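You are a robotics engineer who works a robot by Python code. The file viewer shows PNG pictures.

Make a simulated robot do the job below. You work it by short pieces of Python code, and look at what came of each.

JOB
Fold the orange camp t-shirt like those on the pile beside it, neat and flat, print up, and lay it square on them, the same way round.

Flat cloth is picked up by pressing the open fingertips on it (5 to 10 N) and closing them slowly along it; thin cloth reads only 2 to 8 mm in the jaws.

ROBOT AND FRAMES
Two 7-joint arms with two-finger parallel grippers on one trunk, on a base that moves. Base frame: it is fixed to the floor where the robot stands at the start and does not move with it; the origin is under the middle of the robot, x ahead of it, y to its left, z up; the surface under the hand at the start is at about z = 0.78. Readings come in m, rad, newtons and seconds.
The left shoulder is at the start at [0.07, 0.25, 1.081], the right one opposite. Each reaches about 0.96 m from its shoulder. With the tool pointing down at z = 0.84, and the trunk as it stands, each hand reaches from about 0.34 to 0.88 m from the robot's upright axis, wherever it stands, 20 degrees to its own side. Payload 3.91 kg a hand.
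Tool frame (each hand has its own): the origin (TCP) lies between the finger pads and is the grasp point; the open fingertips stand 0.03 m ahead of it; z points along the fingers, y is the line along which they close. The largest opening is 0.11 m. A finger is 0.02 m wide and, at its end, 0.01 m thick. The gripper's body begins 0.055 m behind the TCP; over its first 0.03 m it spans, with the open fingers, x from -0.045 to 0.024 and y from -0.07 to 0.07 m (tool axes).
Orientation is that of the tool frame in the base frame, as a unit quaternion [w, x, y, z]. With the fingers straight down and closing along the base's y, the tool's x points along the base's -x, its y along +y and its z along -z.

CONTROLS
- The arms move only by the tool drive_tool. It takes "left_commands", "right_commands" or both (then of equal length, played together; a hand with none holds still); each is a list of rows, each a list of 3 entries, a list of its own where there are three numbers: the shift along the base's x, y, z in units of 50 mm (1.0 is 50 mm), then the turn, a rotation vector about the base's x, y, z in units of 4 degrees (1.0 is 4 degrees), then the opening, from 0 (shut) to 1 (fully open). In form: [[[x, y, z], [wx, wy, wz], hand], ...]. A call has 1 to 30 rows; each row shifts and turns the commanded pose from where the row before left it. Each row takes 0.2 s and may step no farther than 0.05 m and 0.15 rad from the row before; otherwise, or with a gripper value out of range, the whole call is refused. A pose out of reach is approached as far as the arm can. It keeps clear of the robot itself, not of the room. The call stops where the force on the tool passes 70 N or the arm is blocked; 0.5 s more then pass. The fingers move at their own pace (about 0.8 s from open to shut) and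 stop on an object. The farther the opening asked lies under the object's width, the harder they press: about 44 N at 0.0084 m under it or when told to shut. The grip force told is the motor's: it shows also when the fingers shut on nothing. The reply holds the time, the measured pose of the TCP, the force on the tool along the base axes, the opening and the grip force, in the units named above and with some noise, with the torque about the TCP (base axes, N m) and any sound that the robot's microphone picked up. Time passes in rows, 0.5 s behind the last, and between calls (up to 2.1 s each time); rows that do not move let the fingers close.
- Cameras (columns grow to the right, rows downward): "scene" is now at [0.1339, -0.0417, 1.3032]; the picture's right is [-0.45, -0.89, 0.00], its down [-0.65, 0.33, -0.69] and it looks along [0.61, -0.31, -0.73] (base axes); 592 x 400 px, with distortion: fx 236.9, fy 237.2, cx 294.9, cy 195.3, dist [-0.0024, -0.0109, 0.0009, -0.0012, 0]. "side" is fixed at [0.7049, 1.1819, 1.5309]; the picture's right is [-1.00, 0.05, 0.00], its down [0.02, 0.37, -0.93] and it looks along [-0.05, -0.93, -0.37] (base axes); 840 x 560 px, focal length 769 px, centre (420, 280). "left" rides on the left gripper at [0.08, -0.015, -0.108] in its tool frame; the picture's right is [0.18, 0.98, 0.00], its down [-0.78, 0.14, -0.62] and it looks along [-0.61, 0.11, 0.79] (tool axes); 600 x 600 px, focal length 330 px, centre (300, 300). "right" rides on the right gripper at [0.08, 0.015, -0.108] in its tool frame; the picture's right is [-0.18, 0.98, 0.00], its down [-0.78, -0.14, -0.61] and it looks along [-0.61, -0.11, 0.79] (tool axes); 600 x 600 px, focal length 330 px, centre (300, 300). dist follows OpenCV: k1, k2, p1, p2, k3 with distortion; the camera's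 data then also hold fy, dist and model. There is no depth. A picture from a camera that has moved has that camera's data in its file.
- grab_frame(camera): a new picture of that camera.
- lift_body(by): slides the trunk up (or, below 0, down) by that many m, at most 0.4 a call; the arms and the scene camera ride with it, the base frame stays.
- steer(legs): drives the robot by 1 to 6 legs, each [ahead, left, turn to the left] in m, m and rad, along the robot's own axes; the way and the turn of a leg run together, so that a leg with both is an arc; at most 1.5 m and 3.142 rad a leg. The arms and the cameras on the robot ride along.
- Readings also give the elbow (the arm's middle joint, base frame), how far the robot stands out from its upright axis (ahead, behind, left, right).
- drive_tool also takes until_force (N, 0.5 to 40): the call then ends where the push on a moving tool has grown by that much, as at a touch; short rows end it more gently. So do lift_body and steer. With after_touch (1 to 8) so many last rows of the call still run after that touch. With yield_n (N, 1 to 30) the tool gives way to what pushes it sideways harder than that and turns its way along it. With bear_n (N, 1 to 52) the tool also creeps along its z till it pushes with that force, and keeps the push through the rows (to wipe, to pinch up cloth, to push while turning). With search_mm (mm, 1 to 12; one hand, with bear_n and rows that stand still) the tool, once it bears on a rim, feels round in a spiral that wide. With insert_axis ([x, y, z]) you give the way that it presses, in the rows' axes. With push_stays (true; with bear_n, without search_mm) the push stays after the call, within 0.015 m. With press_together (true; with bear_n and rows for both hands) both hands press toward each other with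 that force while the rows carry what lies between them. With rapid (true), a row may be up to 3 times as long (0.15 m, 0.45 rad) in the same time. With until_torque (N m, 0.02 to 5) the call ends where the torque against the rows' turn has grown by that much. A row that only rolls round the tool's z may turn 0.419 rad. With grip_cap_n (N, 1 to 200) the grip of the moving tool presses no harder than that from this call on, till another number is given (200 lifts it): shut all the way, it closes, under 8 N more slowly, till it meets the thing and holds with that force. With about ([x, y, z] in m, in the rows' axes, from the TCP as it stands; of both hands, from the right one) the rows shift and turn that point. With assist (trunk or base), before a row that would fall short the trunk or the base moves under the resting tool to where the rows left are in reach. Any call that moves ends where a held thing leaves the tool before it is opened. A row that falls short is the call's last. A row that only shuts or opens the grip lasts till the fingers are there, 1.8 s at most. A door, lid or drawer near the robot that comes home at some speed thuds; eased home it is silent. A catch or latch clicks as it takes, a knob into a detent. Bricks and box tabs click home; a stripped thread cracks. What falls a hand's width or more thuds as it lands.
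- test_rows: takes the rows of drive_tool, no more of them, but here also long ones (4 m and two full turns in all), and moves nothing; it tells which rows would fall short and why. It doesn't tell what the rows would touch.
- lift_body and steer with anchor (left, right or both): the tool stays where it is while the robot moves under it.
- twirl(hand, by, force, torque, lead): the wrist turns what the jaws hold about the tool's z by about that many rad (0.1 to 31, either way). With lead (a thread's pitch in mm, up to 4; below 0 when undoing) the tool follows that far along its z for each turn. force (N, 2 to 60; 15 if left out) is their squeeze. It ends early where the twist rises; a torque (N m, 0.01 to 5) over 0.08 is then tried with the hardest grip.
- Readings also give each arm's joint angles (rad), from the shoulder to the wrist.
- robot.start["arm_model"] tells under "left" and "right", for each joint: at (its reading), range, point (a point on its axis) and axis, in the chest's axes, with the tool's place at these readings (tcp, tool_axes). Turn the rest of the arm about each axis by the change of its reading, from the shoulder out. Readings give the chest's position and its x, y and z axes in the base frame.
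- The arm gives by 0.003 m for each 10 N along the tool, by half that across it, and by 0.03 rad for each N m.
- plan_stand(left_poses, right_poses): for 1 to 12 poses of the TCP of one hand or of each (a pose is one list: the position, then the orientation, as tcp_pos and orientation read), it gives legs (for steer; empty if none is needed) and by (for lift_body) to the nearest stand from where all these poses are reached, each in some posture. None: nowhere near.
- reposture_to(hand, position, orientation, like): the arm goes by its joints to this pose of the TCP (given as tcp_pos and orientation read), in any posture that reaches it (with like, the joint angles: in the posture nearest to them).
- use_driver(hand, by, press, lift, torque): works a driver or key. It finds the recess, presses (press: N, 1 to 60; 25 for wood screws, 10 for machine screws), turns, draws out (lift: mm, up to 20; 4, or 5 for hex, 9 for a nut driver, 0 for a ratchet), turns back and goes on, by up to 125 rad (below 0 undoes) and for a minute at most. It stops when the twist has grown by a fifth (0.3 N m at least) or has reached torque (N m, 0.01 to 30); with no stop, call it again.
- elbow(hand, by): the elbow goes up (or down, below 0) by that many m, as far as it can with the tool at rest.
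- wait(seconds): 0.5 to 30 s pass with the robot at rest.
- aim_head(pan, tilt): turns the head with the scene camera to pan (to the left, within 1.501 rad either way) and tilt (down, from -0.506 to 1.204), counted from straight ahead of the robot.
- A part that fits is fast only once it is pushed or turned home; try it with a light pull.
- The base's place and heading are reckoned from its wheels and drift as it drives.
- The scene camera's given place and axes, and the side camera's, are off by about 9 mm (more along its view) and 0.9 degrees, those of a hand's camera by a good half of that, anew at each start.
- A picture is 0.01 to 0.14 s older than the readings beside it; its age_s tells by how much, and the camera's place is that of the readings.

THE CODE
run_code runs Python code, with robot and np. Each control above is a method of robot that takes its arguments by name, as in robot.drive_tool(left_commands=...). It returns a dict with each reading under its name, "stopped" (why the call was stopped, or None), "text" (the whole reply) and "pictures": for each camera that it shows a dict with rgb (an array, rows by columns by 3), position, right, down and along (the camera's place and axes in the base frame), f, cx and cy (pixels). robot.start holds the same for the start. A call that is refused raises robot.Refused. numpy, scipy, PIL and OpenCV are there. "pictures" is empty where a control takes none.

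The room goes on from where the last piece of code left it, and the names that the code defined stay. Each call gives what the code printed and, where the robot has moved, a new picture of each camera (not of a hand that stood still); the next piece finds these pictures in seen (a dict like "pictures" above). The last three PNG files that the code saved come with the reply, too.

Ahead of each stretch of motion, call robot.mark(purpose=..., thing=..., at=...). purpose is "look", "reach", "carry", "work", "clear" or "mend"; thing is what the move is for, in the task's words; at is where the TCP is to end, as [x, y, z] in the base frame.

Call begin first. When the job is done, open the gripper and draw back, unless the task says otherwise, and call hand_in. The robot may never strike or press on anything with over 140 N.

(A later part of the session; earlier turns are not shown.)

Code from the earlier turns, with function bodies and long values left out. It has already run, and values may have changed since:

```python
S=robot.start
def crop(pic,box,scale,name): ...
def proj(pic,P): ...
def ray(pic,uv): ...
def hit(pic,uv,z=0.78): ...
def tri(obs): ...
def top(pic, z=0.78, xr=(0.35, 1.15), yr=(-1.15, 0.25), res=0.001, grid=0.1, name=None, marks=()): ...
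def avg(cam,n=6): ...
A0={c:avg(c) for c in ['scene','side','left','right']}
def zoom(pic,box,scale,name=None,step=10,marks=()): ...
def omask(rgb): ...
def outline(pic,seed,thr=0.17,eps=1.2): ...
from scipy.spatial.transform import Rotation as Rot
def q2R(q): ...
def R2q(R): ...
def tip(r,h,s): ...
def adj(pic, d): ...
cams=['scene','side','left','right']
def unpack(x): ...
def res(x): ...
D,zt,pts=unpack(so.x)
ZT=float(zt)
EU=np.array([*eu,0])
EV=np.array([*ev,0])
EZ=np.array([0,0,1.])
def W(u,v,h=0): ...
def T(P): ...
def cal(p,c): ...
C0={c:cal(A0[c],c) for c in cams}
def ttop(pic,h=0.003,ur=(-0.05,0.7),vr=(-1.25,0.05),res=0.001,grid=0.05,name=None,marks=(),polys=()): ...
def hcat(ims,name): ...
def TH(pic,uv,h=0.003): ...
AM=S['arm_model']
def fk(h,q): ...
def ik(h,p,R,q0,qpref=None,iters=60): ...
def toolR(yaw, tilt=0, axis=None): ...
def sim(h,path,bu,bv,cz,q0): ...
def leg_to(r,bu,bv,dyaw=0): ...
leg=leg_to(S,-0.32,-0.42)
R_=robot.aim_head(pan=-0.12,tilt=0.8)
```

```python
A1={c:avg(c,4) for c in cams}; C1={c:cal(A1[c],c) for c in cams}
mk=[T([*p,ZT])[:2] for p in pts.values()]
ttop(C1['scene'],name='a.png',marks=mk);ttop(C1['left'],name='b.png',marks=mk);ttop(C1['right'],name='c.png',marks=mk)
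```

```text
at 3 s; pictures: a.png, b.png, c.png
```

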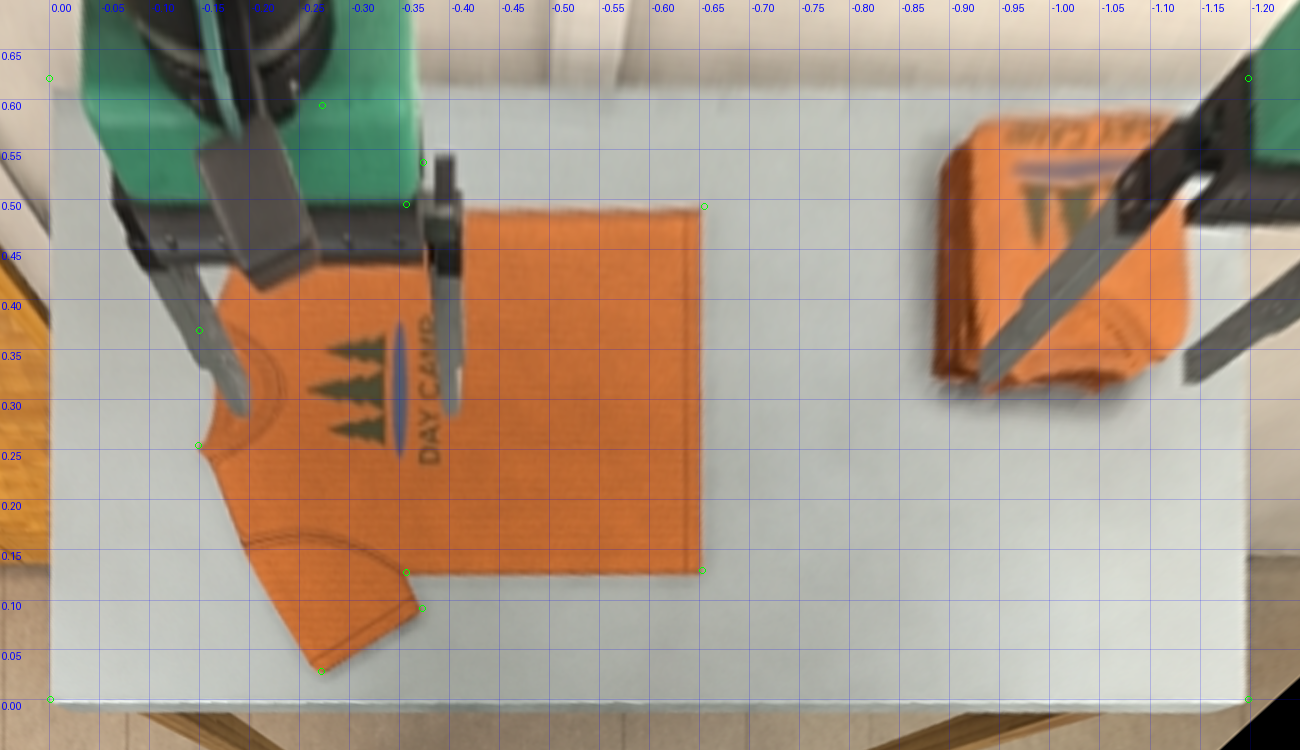

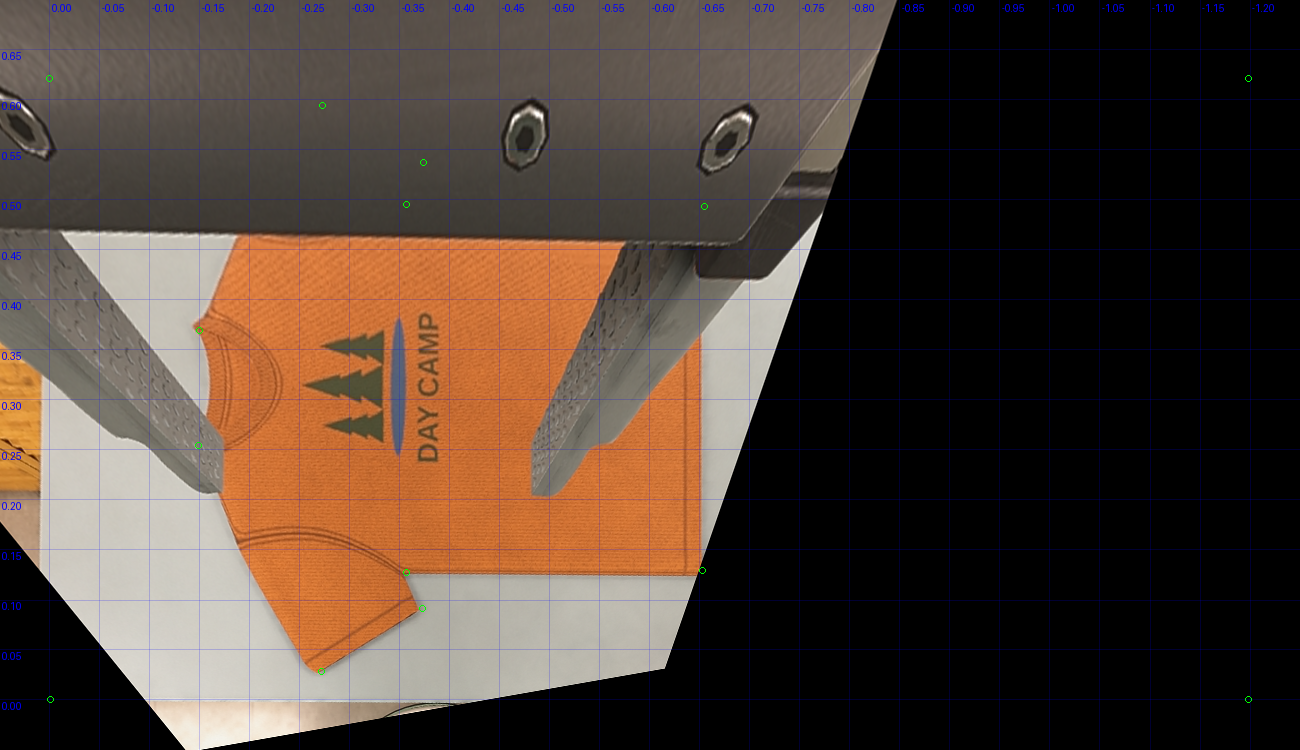

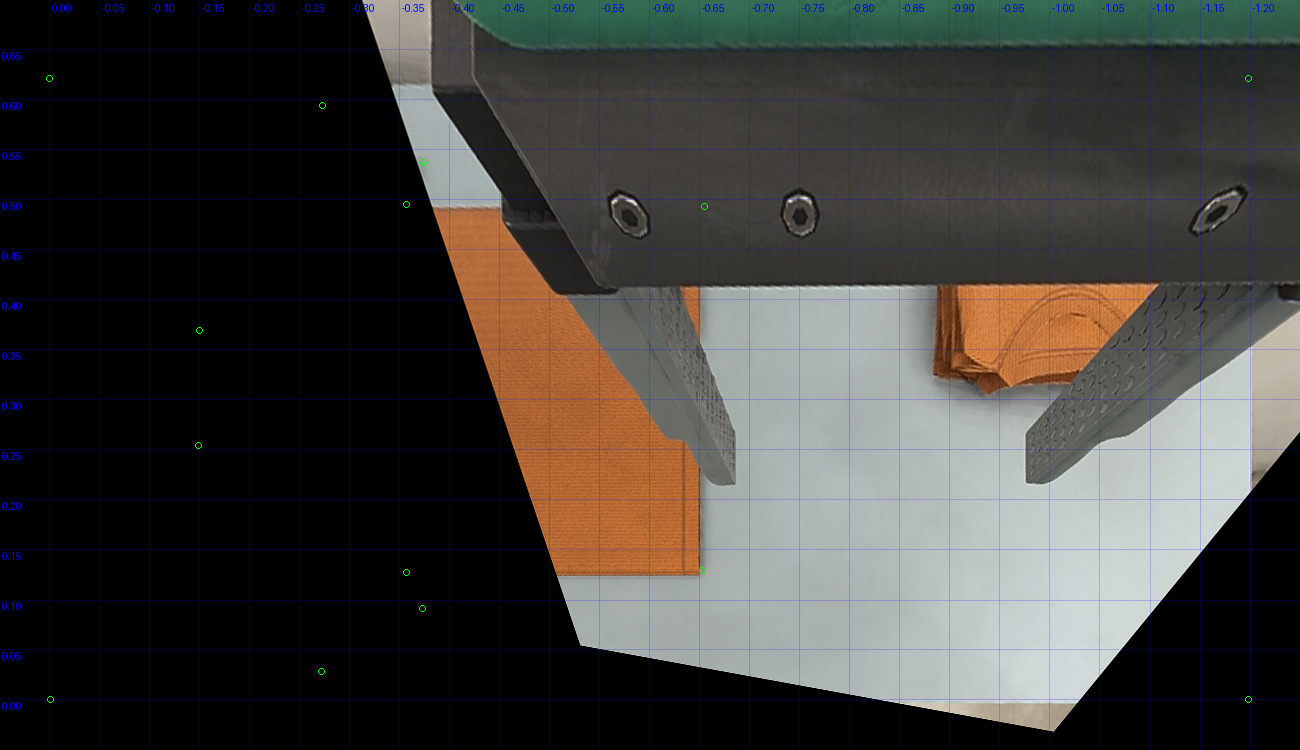

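```python
from scipy.interpolate import PchipInterpolator, CubicSpline
def MW(): return np.stack([EU,EV,EZ],1)
def state(r,h):
    R=MW().T@q2R(r[h+'_orientation']).as_matrix(); p=T(r[h+'_tcp_pos'])+0.03*R[:,2]
    return p,R
def show(r):
    print('t',r['time'],'stopped',r['stopped'])
    for h in('left','right'):
        p,R=state(r,h); F=MW().T@np.array(r[h+'_force'])
        print(h,'tip',np.round(p,4),'x',np.round(R[:,0],2),'z',np.round(R[:,2],2),'w',r[h+'_gripper_width'],'g',r[h+'_grasp_force'],'F',np.round(F,1),'M',np.round(MW().T@np.array(r[h+'_moment']),2),'q',np.round(r[h+'_joint angles'],2),'elb',np.round(T(r[h+'_elbow']),2))
    print('chest',np.round(T(r['chest position']),3))
    ex=[l for l in r['text'].split('\n') if not l.startswith(('left_','right_','time','trunk travel','robot x','stands','chest','head pan'))]
    if ex: print(ex)
CUR={}
def mkrows(r,h,keys,ts,n,ease=True,hold=0,lin=False):
    # keys: (u,v,h,yaw,tilt,open_m) of the fingertips, first key = where it stands; ts: their parameters 0..1
    K=np.array(keys,float); s=np.arange(n+1)/n
    if ease: s=s-np.sin(2*np.pi*s)/(2*np.pi)*0.75
    X=np.stack([np.interp(s,ts,K[:,i]) for i in range(K.shape[1])],1) if lin else PchipInterpolator(ts,K)(s)
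    Rs=[MW()@toolR(x[3],x[4]) for x in X]
    if X.shape[1]>6: Rs=[Rot.from_rotvec(EU*np.radians(x[6])).as_matrix()@R for x,R in zip(X,Rs)]
    Ps=[W(*x[:3])-0.03*R[:,2] for x,R in zip(X,Rs)]
    dP=np.array(r[h+'_tcp_pos'])-Ps[0]; dR=Rot.from_matrix(q2R(r[h+'_orientation']).as_matrix()@Rs[0].T).as_rotvec()
    Ps=[p+dP*(1-t) for p,t in zip(Ps,s)]; Rs=[Rot.from_rotvec(dR*(1-t)).as_matrix()@R for R,t in zip(Rs,s)]
    rows=[[((Ps[i]-Ps[i-1])/0.05).tolist(),(Rot.from_matrix(Rs[i]@Rs[i-1].T).as_rotvec()/np.radians(4)).tolist(),float(np.clip(X[i,5]/0.11,0,1))] for i in range(1,n+1)]
    rows+=[[[0,0,0],[0,0,0],rows[-1][2]]]*hold
    mx=max(np.linalg.norm(a[0]) for a in rows);mr=max(np.linalg.norm(a[1]) for a in rows)*np.radians(4)
    if mx>1 or mr>0.15: print('TOO FAST',h,mx,mr)
    return rows
def here(r,h,yaw,tilt,op): return [*state(r,h)[0],yaw,tilt,op]
show(R_)
UF=0.413; VL=-0.195; VR=-0.633
Lr=mkrows(R_,'left',[here(R_,'left',0,0,0.11),(0.36,-0.205,0.11,70,0,0.06),(UF,VL,0.014,90,0,0.046)],[0,0.65,1],18)
Rr=mkrows(R_,'right',[here(R_,'right',0,0,0.11),(0.36,-0.655,0.11,-70,0,0.06),(UF,VR,0.014,-90,0,0.046)],[0,0.65,1],18)
print(robot.test_rows(left_commands=Lr,right_commands=Rr)['text'])
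```

```text
t 3.4 stopped None
left tip [ 0.0964 -0.3538  0.2289] x [-1.   -0.01 -0.  ] z [ 0.  0. -1.] w 0.11 g 0.1 F [ 0.2 -0.1  0.2] M [-0.01  0.03  0.  ] q [ 1.51  0.42 -1.07  2.1   1.77 -2.01  1.71] elb [ 0.12 -0.02  0.29]
right tip [ 0.1165 -0.7936  0.2196] x [-1.    0.    0.01] z [-0.01 -0.   -1.  ] w 0.11 g 0.0 F [-0.   0.1  0. ] M [-0.02  0.01  0.  ] q [ 1.34  1.24 -0.88  2.13 -1.38  2.01 -2.23] elb [-0.11 -1.04  0.28]
chest [-0.319 -0.421  0.302]
TOO FAST left 0.9024023003600716 0.16672025273836927
TOO FAST right 0.8341149825730868 0.16714705992320575
every row is in reach
at 3 s; pictures: scene, side
```

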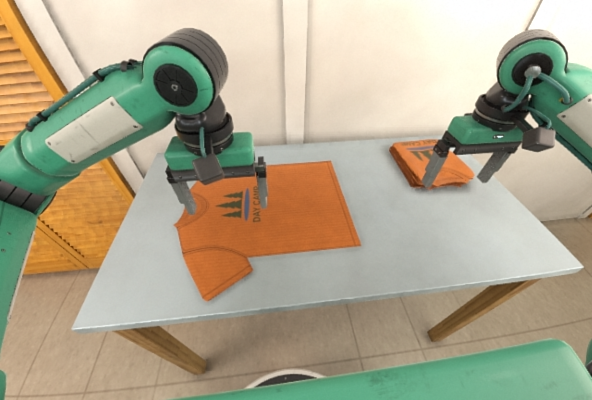

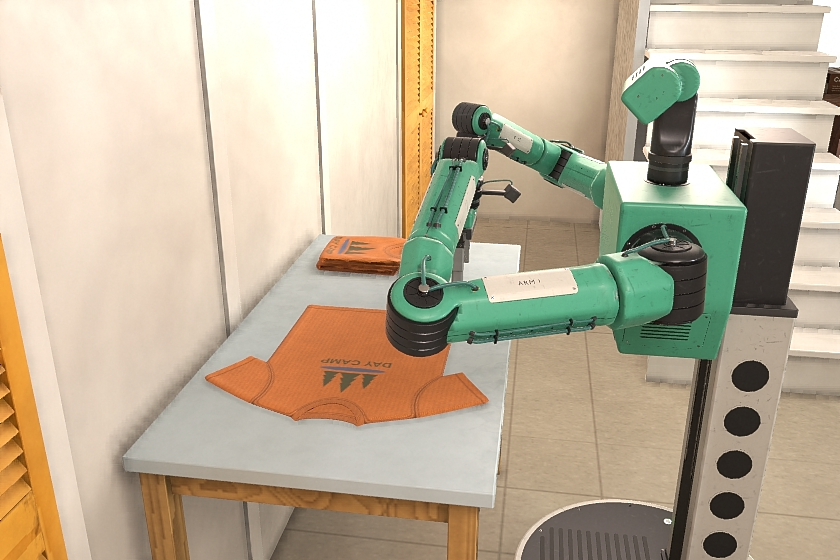

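```python
def longrows(r,h,keys):
    p0=np.array(r[h+'_tcp_pos']);R0=q2R(r[h+'_orientation']).as_matrix();rows=[]
    for k in keys:
        R=MW()@toolR(k[3],k[4]);p=W(*k[:3])-0.03*R[:,2]
        rows.append([((p-p0)/0.05).tolist(),(Rot.from_matrix(R@R0.T).as_rotvec()/np.radians(4)).tolist(),k[5]/0.11]);p0,R0=p,R
    return rows
def flipkeys(v,y): return [(UF,v,0.0,y,0,0),(0.42,v,0.12,y,8,0),(0.46,v,0.3,y,25,0),(0.52,v,0.42,y,35,0),(0.33,v,0.22,y,32,0),(0.15,v,0.02,y,28,0),(0.12,v,0.07,y,25,0.03),(0.49,v,0.0,y,0,0.04)]
print(robot.test_rows(left_commands=longrows(R_,'left',flipkeys(VL,90)),right_commands=longrows(R_,'right',flipkeys(VR,-90)))['text'])
Lr=mkrows(R_,'left',[here(R_,'left',0,0,0.11),(0.36,-0.205,0.11,70,0,0.06),(UF,VL,0.014,90,0,0.046)],[0,0.65,1],21)
Rr=mkrows(R_,'right',[here(R_,'right',0,0,0.11),(0.36,-0.655,0.11,-70,0,0.06),(UF,VR,0.014,-90,0,0.046)],[0,0.65,1],21)
robot.mark(purpose='reach',thing='orange camp t-shirt',at=W(UF,VL,0.03).tolist())
R_=robot.drive_tool(left_commands=Lr,right_commands=Rr); show(R_)
```

```text
every row is in reach
t 8.7 stopped None
left tip [ 0.4118 -0.194   0.0146] x [-0. -1.  0.] z [ 0.  0. -1.] w 0.047 g 0.1 F [-0.1 -0.1 -0.3] M [ 0.04 -0.03  0.03] q [ 1.46  0.52 -1.55  1.17  1.5  -1.5   2.22] elb [0.1  0.01 0.26]
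right tip [ 0.4117 -0.6323  0.0157] x [ 0.  1. -0.] z [-0.01 -0.   -1.  ] w 0.047 g 0.1 F [-0.   0.2 -0.4] M [-0.01 -0.   -0.01] q [ 1.4   0.5  -1.44  1.17 -1.72  1.56 -0.91] elb [ 0.1  -0.84  0.25]
chest [-0.318 -0.42   0.302]
["left joints allow a turn about the tool's z of: [5.061, -0.698]", "right joints allow a turn about the tool's z of: [3.84, -2.094]"]
at 9 s; pictures: scene, right, left, side
```

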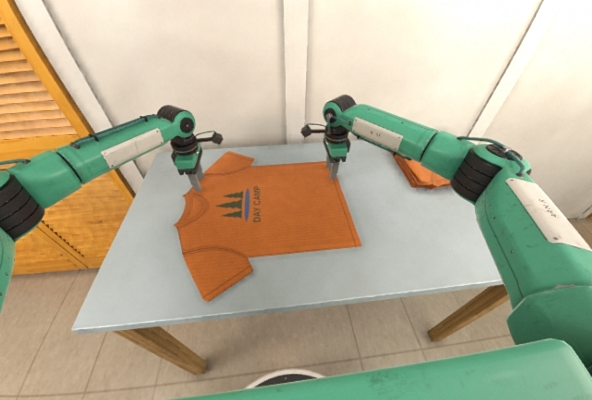

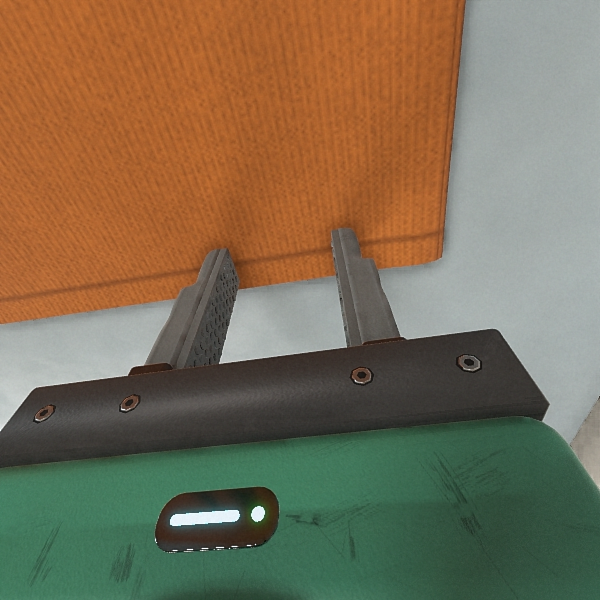

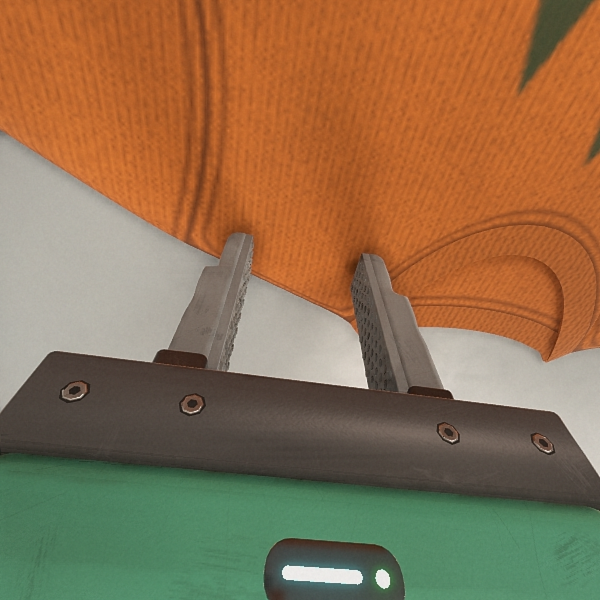

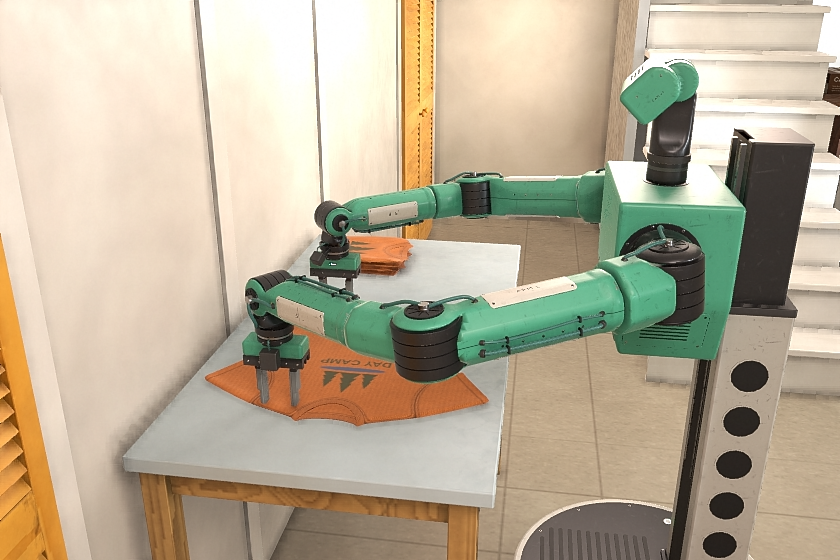

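```python
def corners(r,h):
    R=q2R(r[h+'_orientation']);p=np.array(r[h+'_tcp_pos']);w=r[h+'_gripper_width']/2
    return [p+R.apply([x,s*w,0.03]) for s in(1,-1) for x in(0.01,-0.01)]
for h in('left','right'):
    for nm,pic in(('raw',seen[h]),('cal',cal(seen[h],h))):
        print(h,nm,[np.round(proj(pic,c)[0]-0.5,1).tolist() for c in corners(R_,h)], 'start',[np.round(proj(A0[h] if nm=='raw' else C0[h],c)[0]-0.5,1).tolist() for c in corners(S,h)])
hcat([zoom(seen['left'],(200,210,410,350),3.4,step=20),zoom(seen['right'],(180,200,390,340),3.4,step=20)],'a.png')
hcat([ttop(seen['left'],h=0.004,ur=(0.28,0.52),vr=(-0.33,-0.11),res=0.0004,grid=0.02,marks=[T(c) for c in corners(R_,'left')]+mk),ttop(seen['right'],h=0.004,ur=(0.28,0.52),vr=(-0.72,-0.5),res=0.0004,grid=0.02,marks=[T(c) for c in corners(R_,'right')]+mk)],'b.png')
```

```text
left raw [[351.9, 244.6], [341.0, 279.4], [251.5, 228.2], [247.8, 265.3]] start [[414.3, 257.0], [399.3, 290.0], [180.3, 218.6], [181.9, 257.0]]
left cal [[364.1, 247.0], [352.6, 282.6], [261.2, 231.3], [257.1, 269.2]] start [[428.2, 258.9], [412.3, 292.8], [188.3, 222.4], [189.8, 261.6]]
right raw [[345.7, 230.1], [349.4, 266.8], [246.1, 246.3], [256.9, 280.6]] start [[416.2, 217.1], [414.7, 255.7], [182.1, 255.2], [197.2, 288.4]]
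right cal [[328.1, 226.4], [333.1, 263.1], [229.5, 242.9], [241.4, 277.3]] start [[397.6, 213.2], [397.5, 251.9], [165.9, 252.0], [182.2, 285.3]]
at 9 s; pictures: a.png, b.png
```

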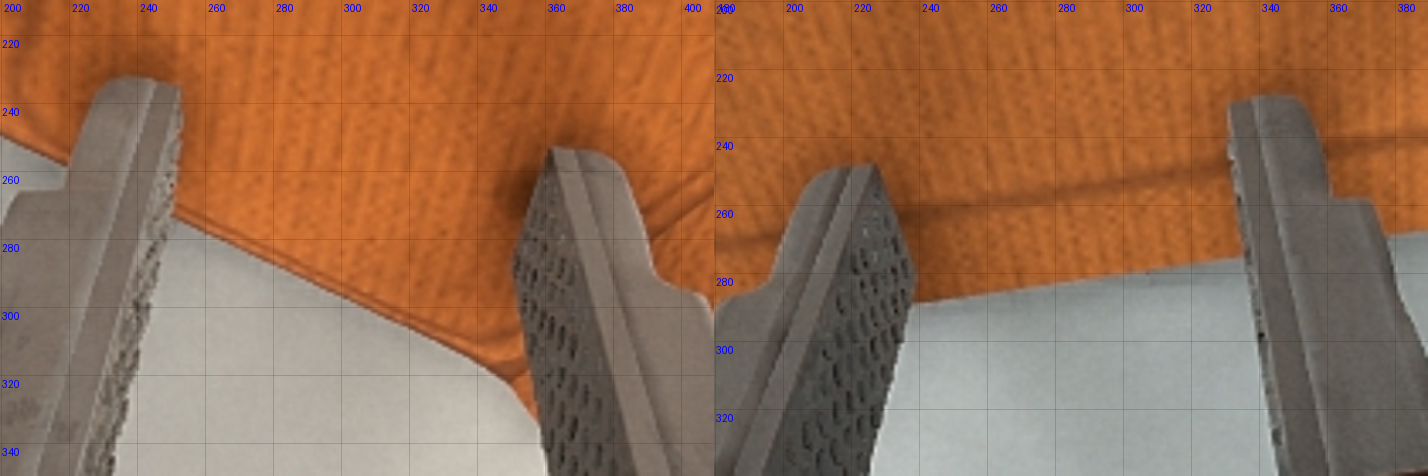

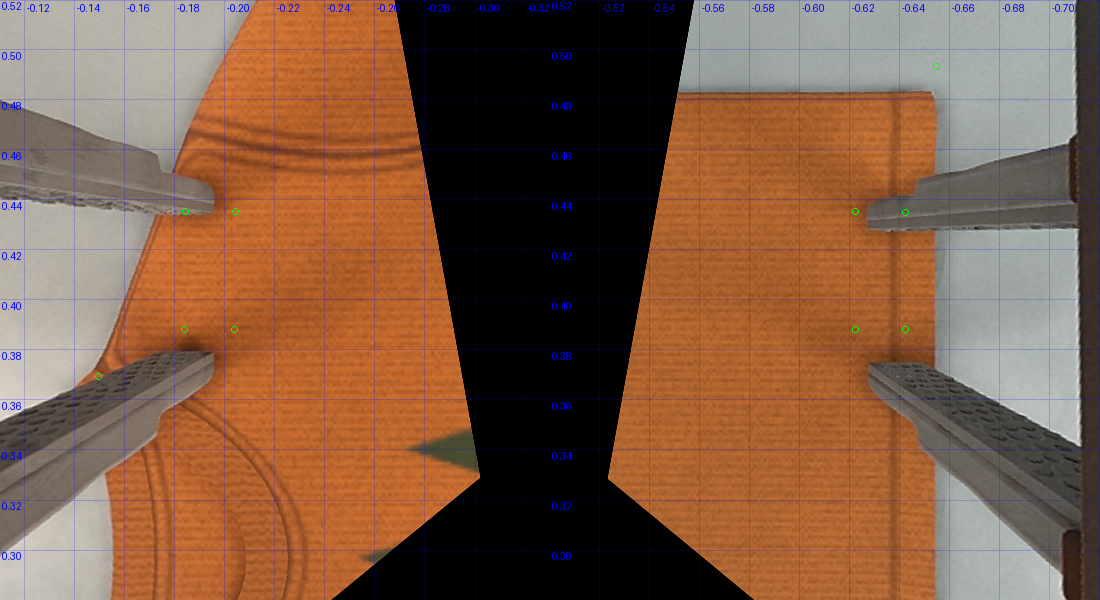

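```python
def still(op,n): return [[[0,0,0],[0,0,0],op/0.11] for i in range(n)]
def closing(op,n): return [[[0,0,0],[0,0,0],op/0.11*(1-(i+1)/n)] for i in range(n)]
def sh(du,dv,dh,op): return [((du*EU+dv*EV+dh*EZ)/0.05).tolist(),[0,0,0],op/0.11]
robot.mark(purpose='reach',thing='orange camp t-shirt',at=W(UF,VL,0.03).tolist())
R_=robot.drive_tool(left_commands=[sh(0.004,-0.001,-0.002,0.046)]+still(0.046,8),right_commands=[sh(0.001,0,-0.002,0.046)]+still(0.046,8),bear_n=7); show(R_)
```

```text
t 11.4 stopped None
left tip [ 0.4158 -0.195   0.0089] x [-0. -1.  0.] z [ 0. -0. -1.] w 0.046 g 0.0 F [-0.8 -0.3  5.5] M [ 0.01 -0.04  0.03] q [ 1.45  0.5  -1.55  1.14  1.49 -1.49  2.2 ] elb [0.1  0.01 0.26]
right tip [ 0.413  -0.6319  0.0055] x [-0.    1.   -0.01] z [ 0.   -0.01 -1.  ] w 0.0459 g 0.0 F [ 0.1 -0.4  6.5] M [-0.06  0.06  0.02] q [ 1.39  0.5  -1.45  1.16 -1.74  1.54 -0.92] elb [ 0.1  -0.84  0.24]
chest [-0.319 -0.42   0.302]
["left joints allow a turn about the tool's z of: [5.061, -0.698]", "right joints allow a turn about the tool's z of: [4.014, -2.094]"]
at 11 s; pictures: scene, right, left, side
```

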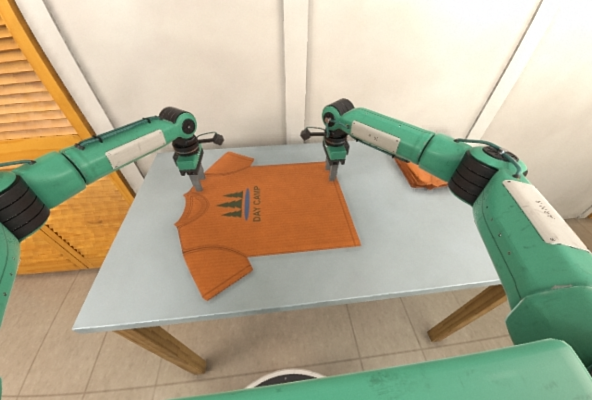

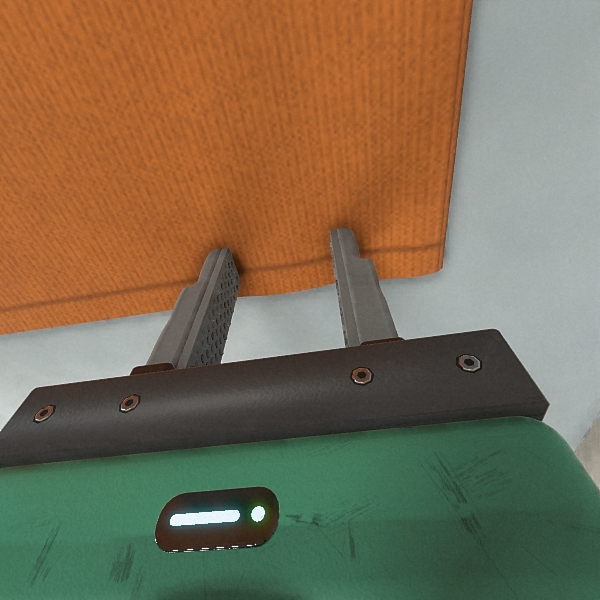

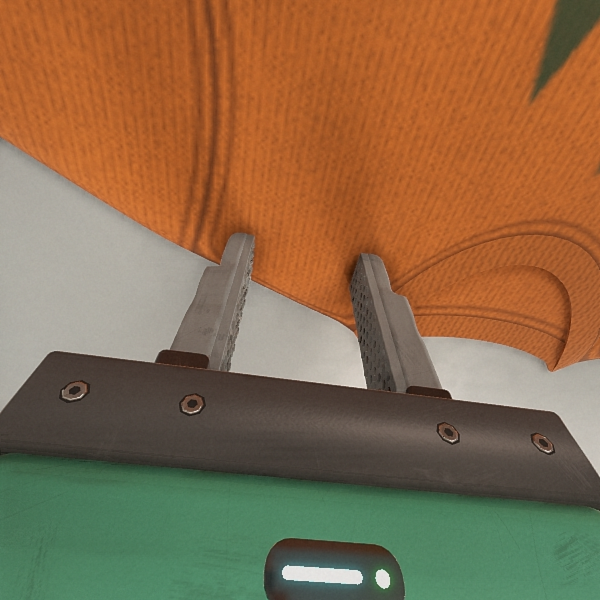

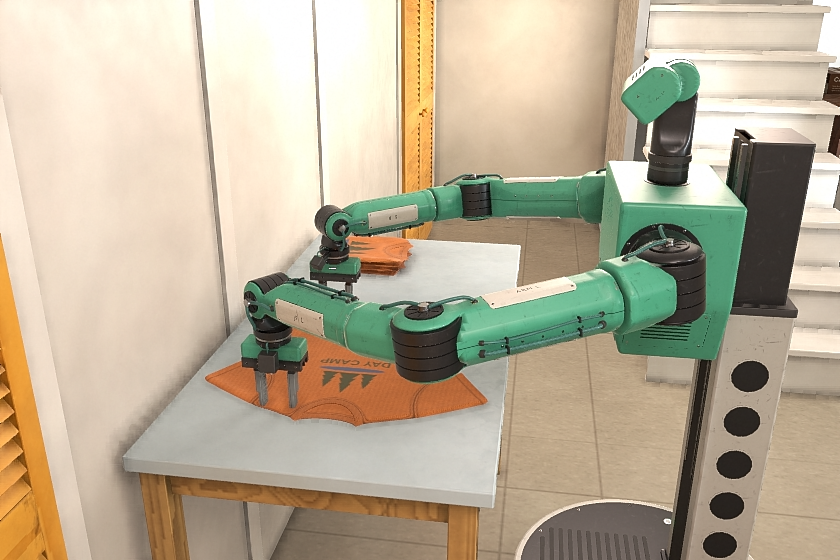

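```python
robot.mark(purpose='work',thing='orange camp t-shirt',at=W(UF,VL,0.036).tolist())
rows=still(0.046,2)+closing(0.046,11)+still(0,2)
R_=robot.drive_tool(left_commands=rows,right_commands=rows,bear_n=7.5); show(R_)
```

```text
t 21.4 stopped None
left tip [ 0.4158 -0.1947  0.0089] x [ 0. -1.  0.] z [-0. -0. -1.] w 0.0037 g 43.7 F [-0.5 -0.6  7.2] M [0.   0.03 0.03] q [ 1.45  0.5  -1.54  1.14  1.49 -1.49  2.2 ] elb [0.1  0.01 0.26]
right tip [ 0.4133 -0.6319  0.0055] x [ 0.  1. -0.] z [-0. -0. -1.] w 0.0043 g 6.9 F [-0.4  0.8  7.8] M [-0.01  0.01 -0.01] q [ 1.39  0.5  -1.44  1.15 -1.73  1.54 -0.92] elb [ 0.1  -0.84  0.24]
chest [-0.319 -0.42   0.302]
["left joints allow a turn about the tool's z of: [5.061, -0.698]", "right joints allow a turn about the tool's z of: [4.014, -2.094]"]
at 21 s; pictures: scene, right, left, side
```

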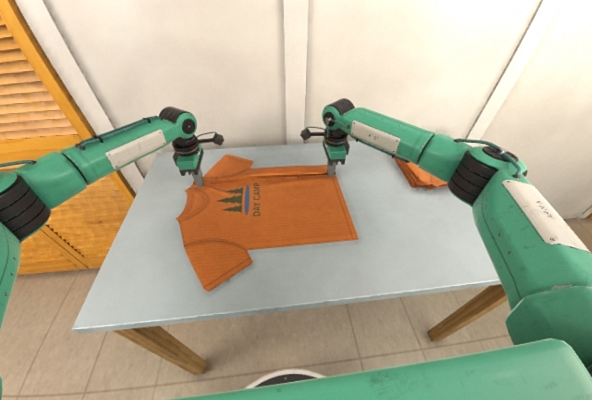

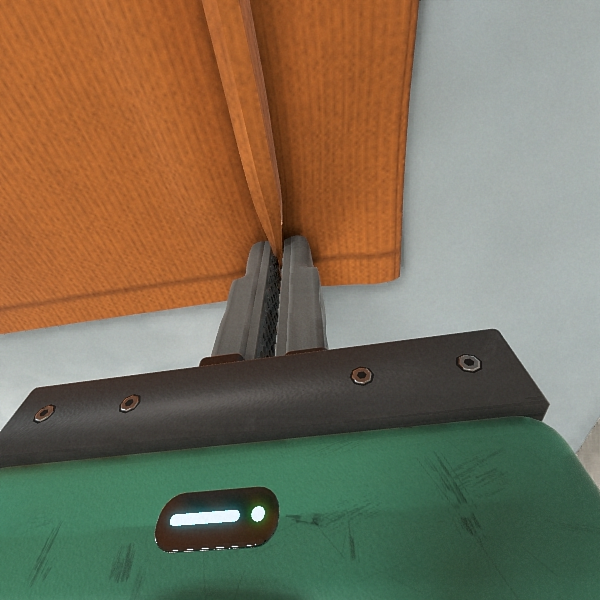

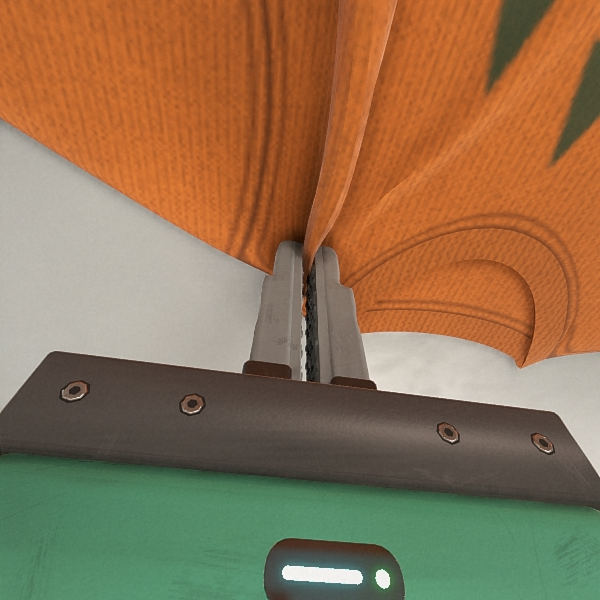

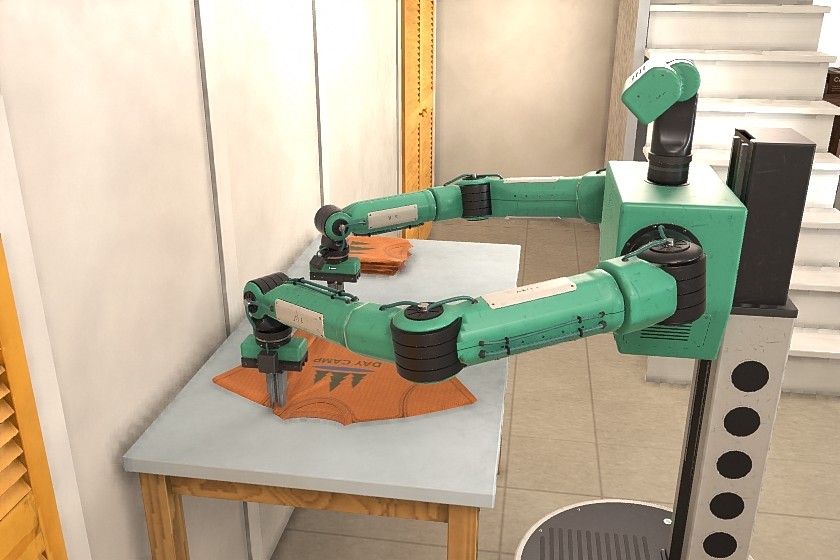

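```python
robot.mark(purpose='work',thing='orange camp t-shirt',at=W(0.425,VL,0.17).tolist())
R_=robot.drive_tool(left_commands=still(0,1),right_commands=still(0,1)); show(R_)
if R_['right_grasp_force']>15:
    Lr=mkrows(R_,'left',[here(R_,'left',90,0,0),(0.418,VL,0.15,90,8,0)],[0,1],9)
    Rr=mkrows(R_,'right',[here(R_,'right',-90,0,0),(0.416,-0.632,0.147,-90,8,0)],[0,1],9)
    R_=robot.drive_tool(left_commands=Lr,right_commands=Rr); show(R_)
```

```text
t 21.7 stopped None
left tip [ 0.4158 -0.1947  0.0089] x [ 0. -1.  0.] z [-0. -0. -1.] w 0.0037 g 43.6 F [-0.5 -0.6  7.3] M [0.01 0.03 0.03] q [ 1.45  0.5  -1.54  1.14  1.49 -1.49  2.2 ] elb [0.1  0.01 0.26]
right tip [ 0.4133 -0.6319  0.0055] x [ 0.  1. -0.] z [-0. -0. -1.] w 0.0043 g 7.8 F [-0.6  0.8  7.7] M [-0.01 -0.01 -0.02] q [ 1.39  0.5  -1.44  1.15 -1.73  1.54 -0.92] elb [ 0.1  -0.84  0.24]
chest [-0.319 -0.42   0.302]
["left joints allow a turn about the tool's z of: [5.061, -0.698]", "right joints allow a turn about the tool's z of: [4.014, -2.094]"]
at 22 s; pictures: scene, side
```

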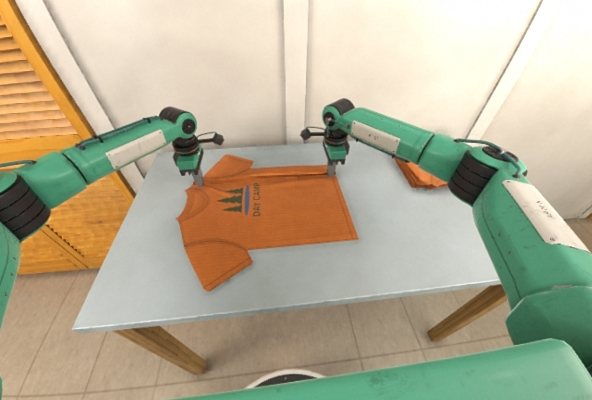

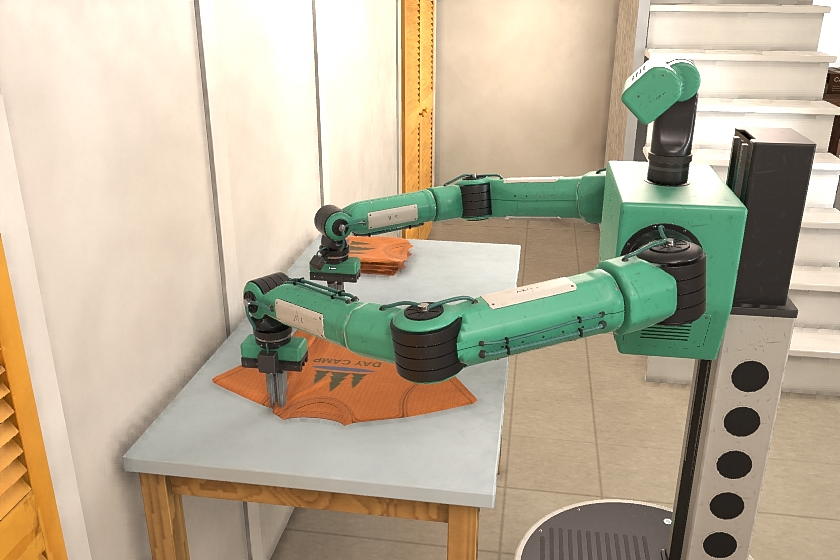

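```python
R_=robot.wait(seconds=1.0); show(R_)
```

```text
t 22.7 stopped None
left tip [ 0.4158 -0.1947  0.0089] x [ 0. -1.  0.] z [-0. -0. -1.] w 0.0037 g 43.9 F [-0.5 -0.7  7.1] M [0.02 0.04 0.03] q [ 1.45  0.5  -1.54  1.14  1.49 -1.49  2.2 ] elb [0.1  0.01 0.26]
right tip [ 0.4133 -0.6319  0.0055] x [ 0.  1. -0.] z [-0. -0. -1.] w 0.0043 g 8.2 F [-0.5  0.7  7.9] M [ 0.    0.   -0.01] q [ 1.39  0.5  -1.44  1.15 -1.73  1.54 -0.92] elb [ 0.1  -0.84  0.24]
chest [-0.319 -0.42   0.302]
at 23 s; pictures: scene, side
```

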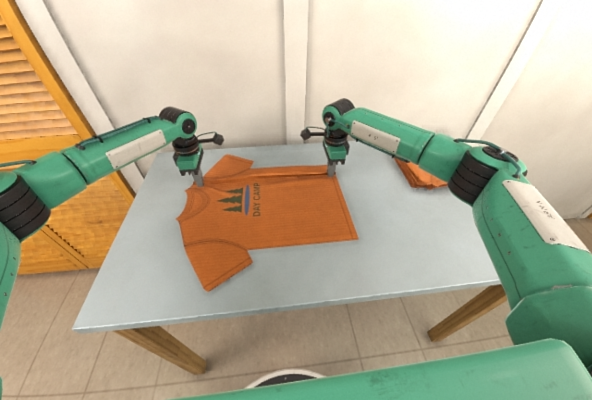

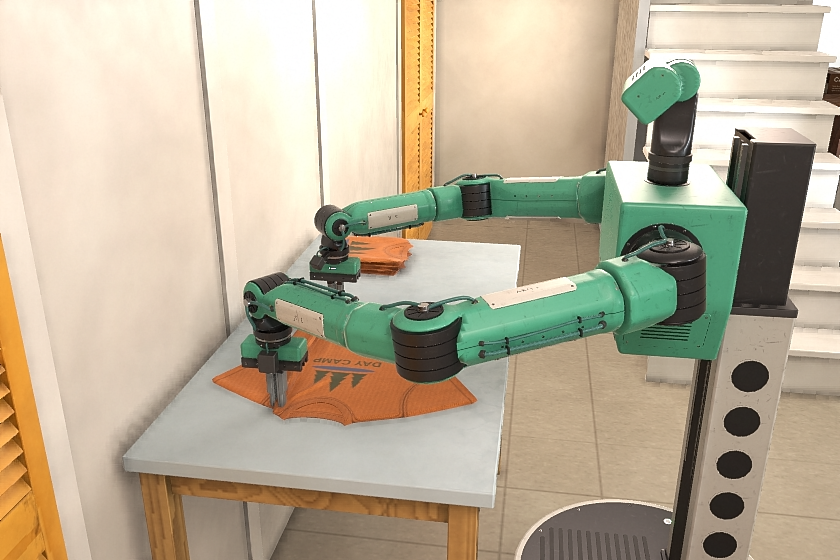

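```python
R_=robot.drive_tool(right_commands=still(0,2),grip_cap_n=40); show(R_)
Lr=mkrows(R_,'left',[here(R_,'left',90,0,0),(0.418,VL,0.15,90,8,0)],[0,1],9)
Rr=mkrows(R_,'right',[here(R_,'right',-90,0,0),(0.416,-0.632,0.147,-90,8,0)],[0,1],9)
R_=robot.drive_tool(left_commands=Lr,right_commands=Rr); show(R_)
```

```text
t 23.2 stopped None
left tip [ 0.4158 -0.1947  0.0089] x [ 0. -1.  0.] z [-0. -0. -1.] w 0.0037 g 44.3 F [-0.4 -0.8  7.1] M [0.03 0.05 0.03] q [ 1.45  0.5  -1.54  1.14  1.49 -1.49  2.2 ] elb [0.1  0.01 0.26]
right tip [ 0.4133 -0.6319  0.0055] x [ 0.  1. -0.] z [-0. -0. -1.] w 0.0043 g 7.9 F [-0.4  0.6  7.5] M [ 0.01  0.   -0.01] q [ 1.39  0.5  -1.44  1.15 -1.73  1.54 -0.92] elb [ 0.1  -0.84  0.24]
chest [-0.319 -0.42   0.302]
["right joints allow a turn about the tool's z of: [4.014, -2.094]"]
t 25.4 stopped None
left tip [ 0.4179 -0.1953  0.1458] x [ 0. -1. -0.] z [ 0.14  0.   -0.99] w 0.0037 g 43.6 F [-0.1 -0.7 -0.7] M [0.04 0.01 0.04] q [ 1.63  0.57 -1.48  1.29  1.48 -1.59  2.28] elb [0.09 0.03 0.32]
right tip [ 0.4159 -0.6322  0.1423] x [0. 1. 0.] z [ 0.14  0.   -0.99] w 0.0041 g 7.1 F [-0.1  0.9 -0.8] M [-0.04 -0.02 -0.01] q [ 1.56  0.56 -1.38  1.3  -1.72  1.64 -0.84] elb [ 0.1  -0.86  0.3 ]
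chest [-0.318 -0.42   0.299]
["left joints allow a turn about the tool's z of: [5.236, -0.698]", "right joints allow a turn about the tool's z of: [3.84, -2.094]"]
at 25 s; pictures: scene, right, left, side
```

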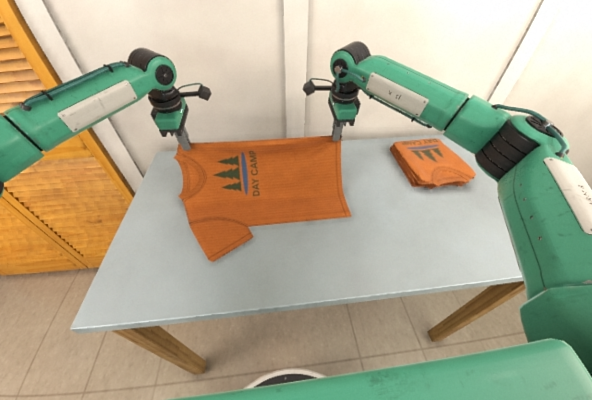

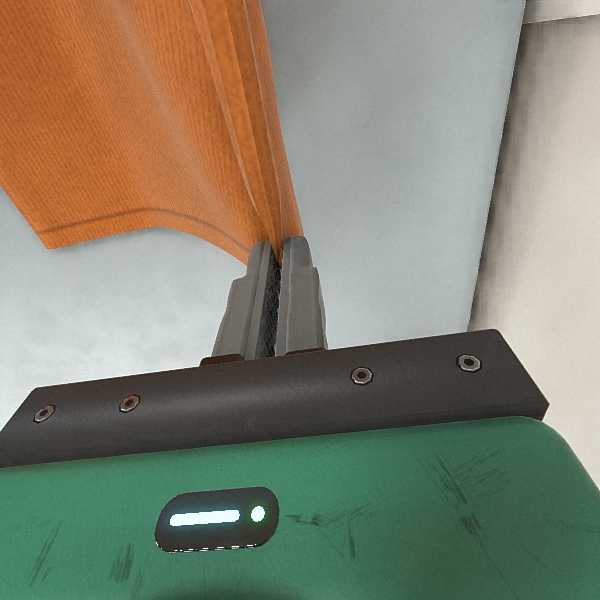

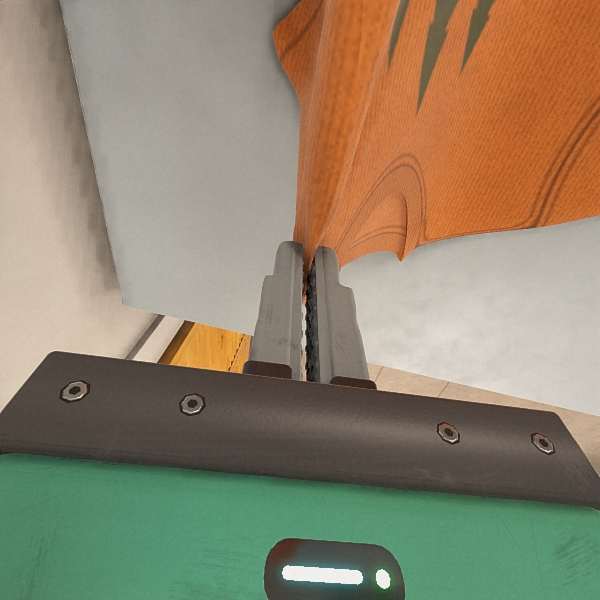

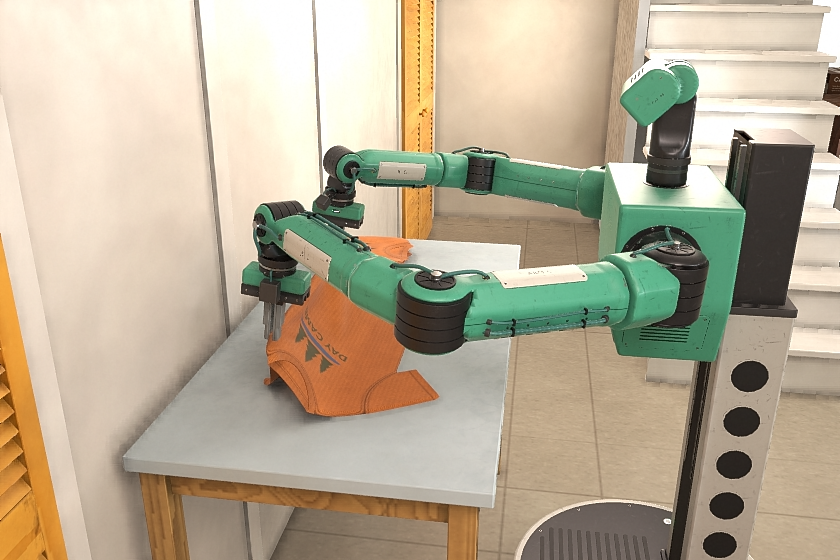

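```python
A2={c:avg(c,6) for c in ['scene','side']}; C2={c:cal(A2[c],c) for c in A2}
zoom(A2['scene'],(160,110,490,280),4.2,'a.png',20)
zoom(A2['side'],(230,230,470,430),5,'b.png',20)
hcat([ttop(C2['scene'],h=h_,ur=(0.25,0.62),vr=(-1.18,-0.84),res=0.0006,grid=0.02) for h_ in(0.002,0.033)],'c.png')
```

```text
at 26 s; pictures: a.png, b.png, c.png
```

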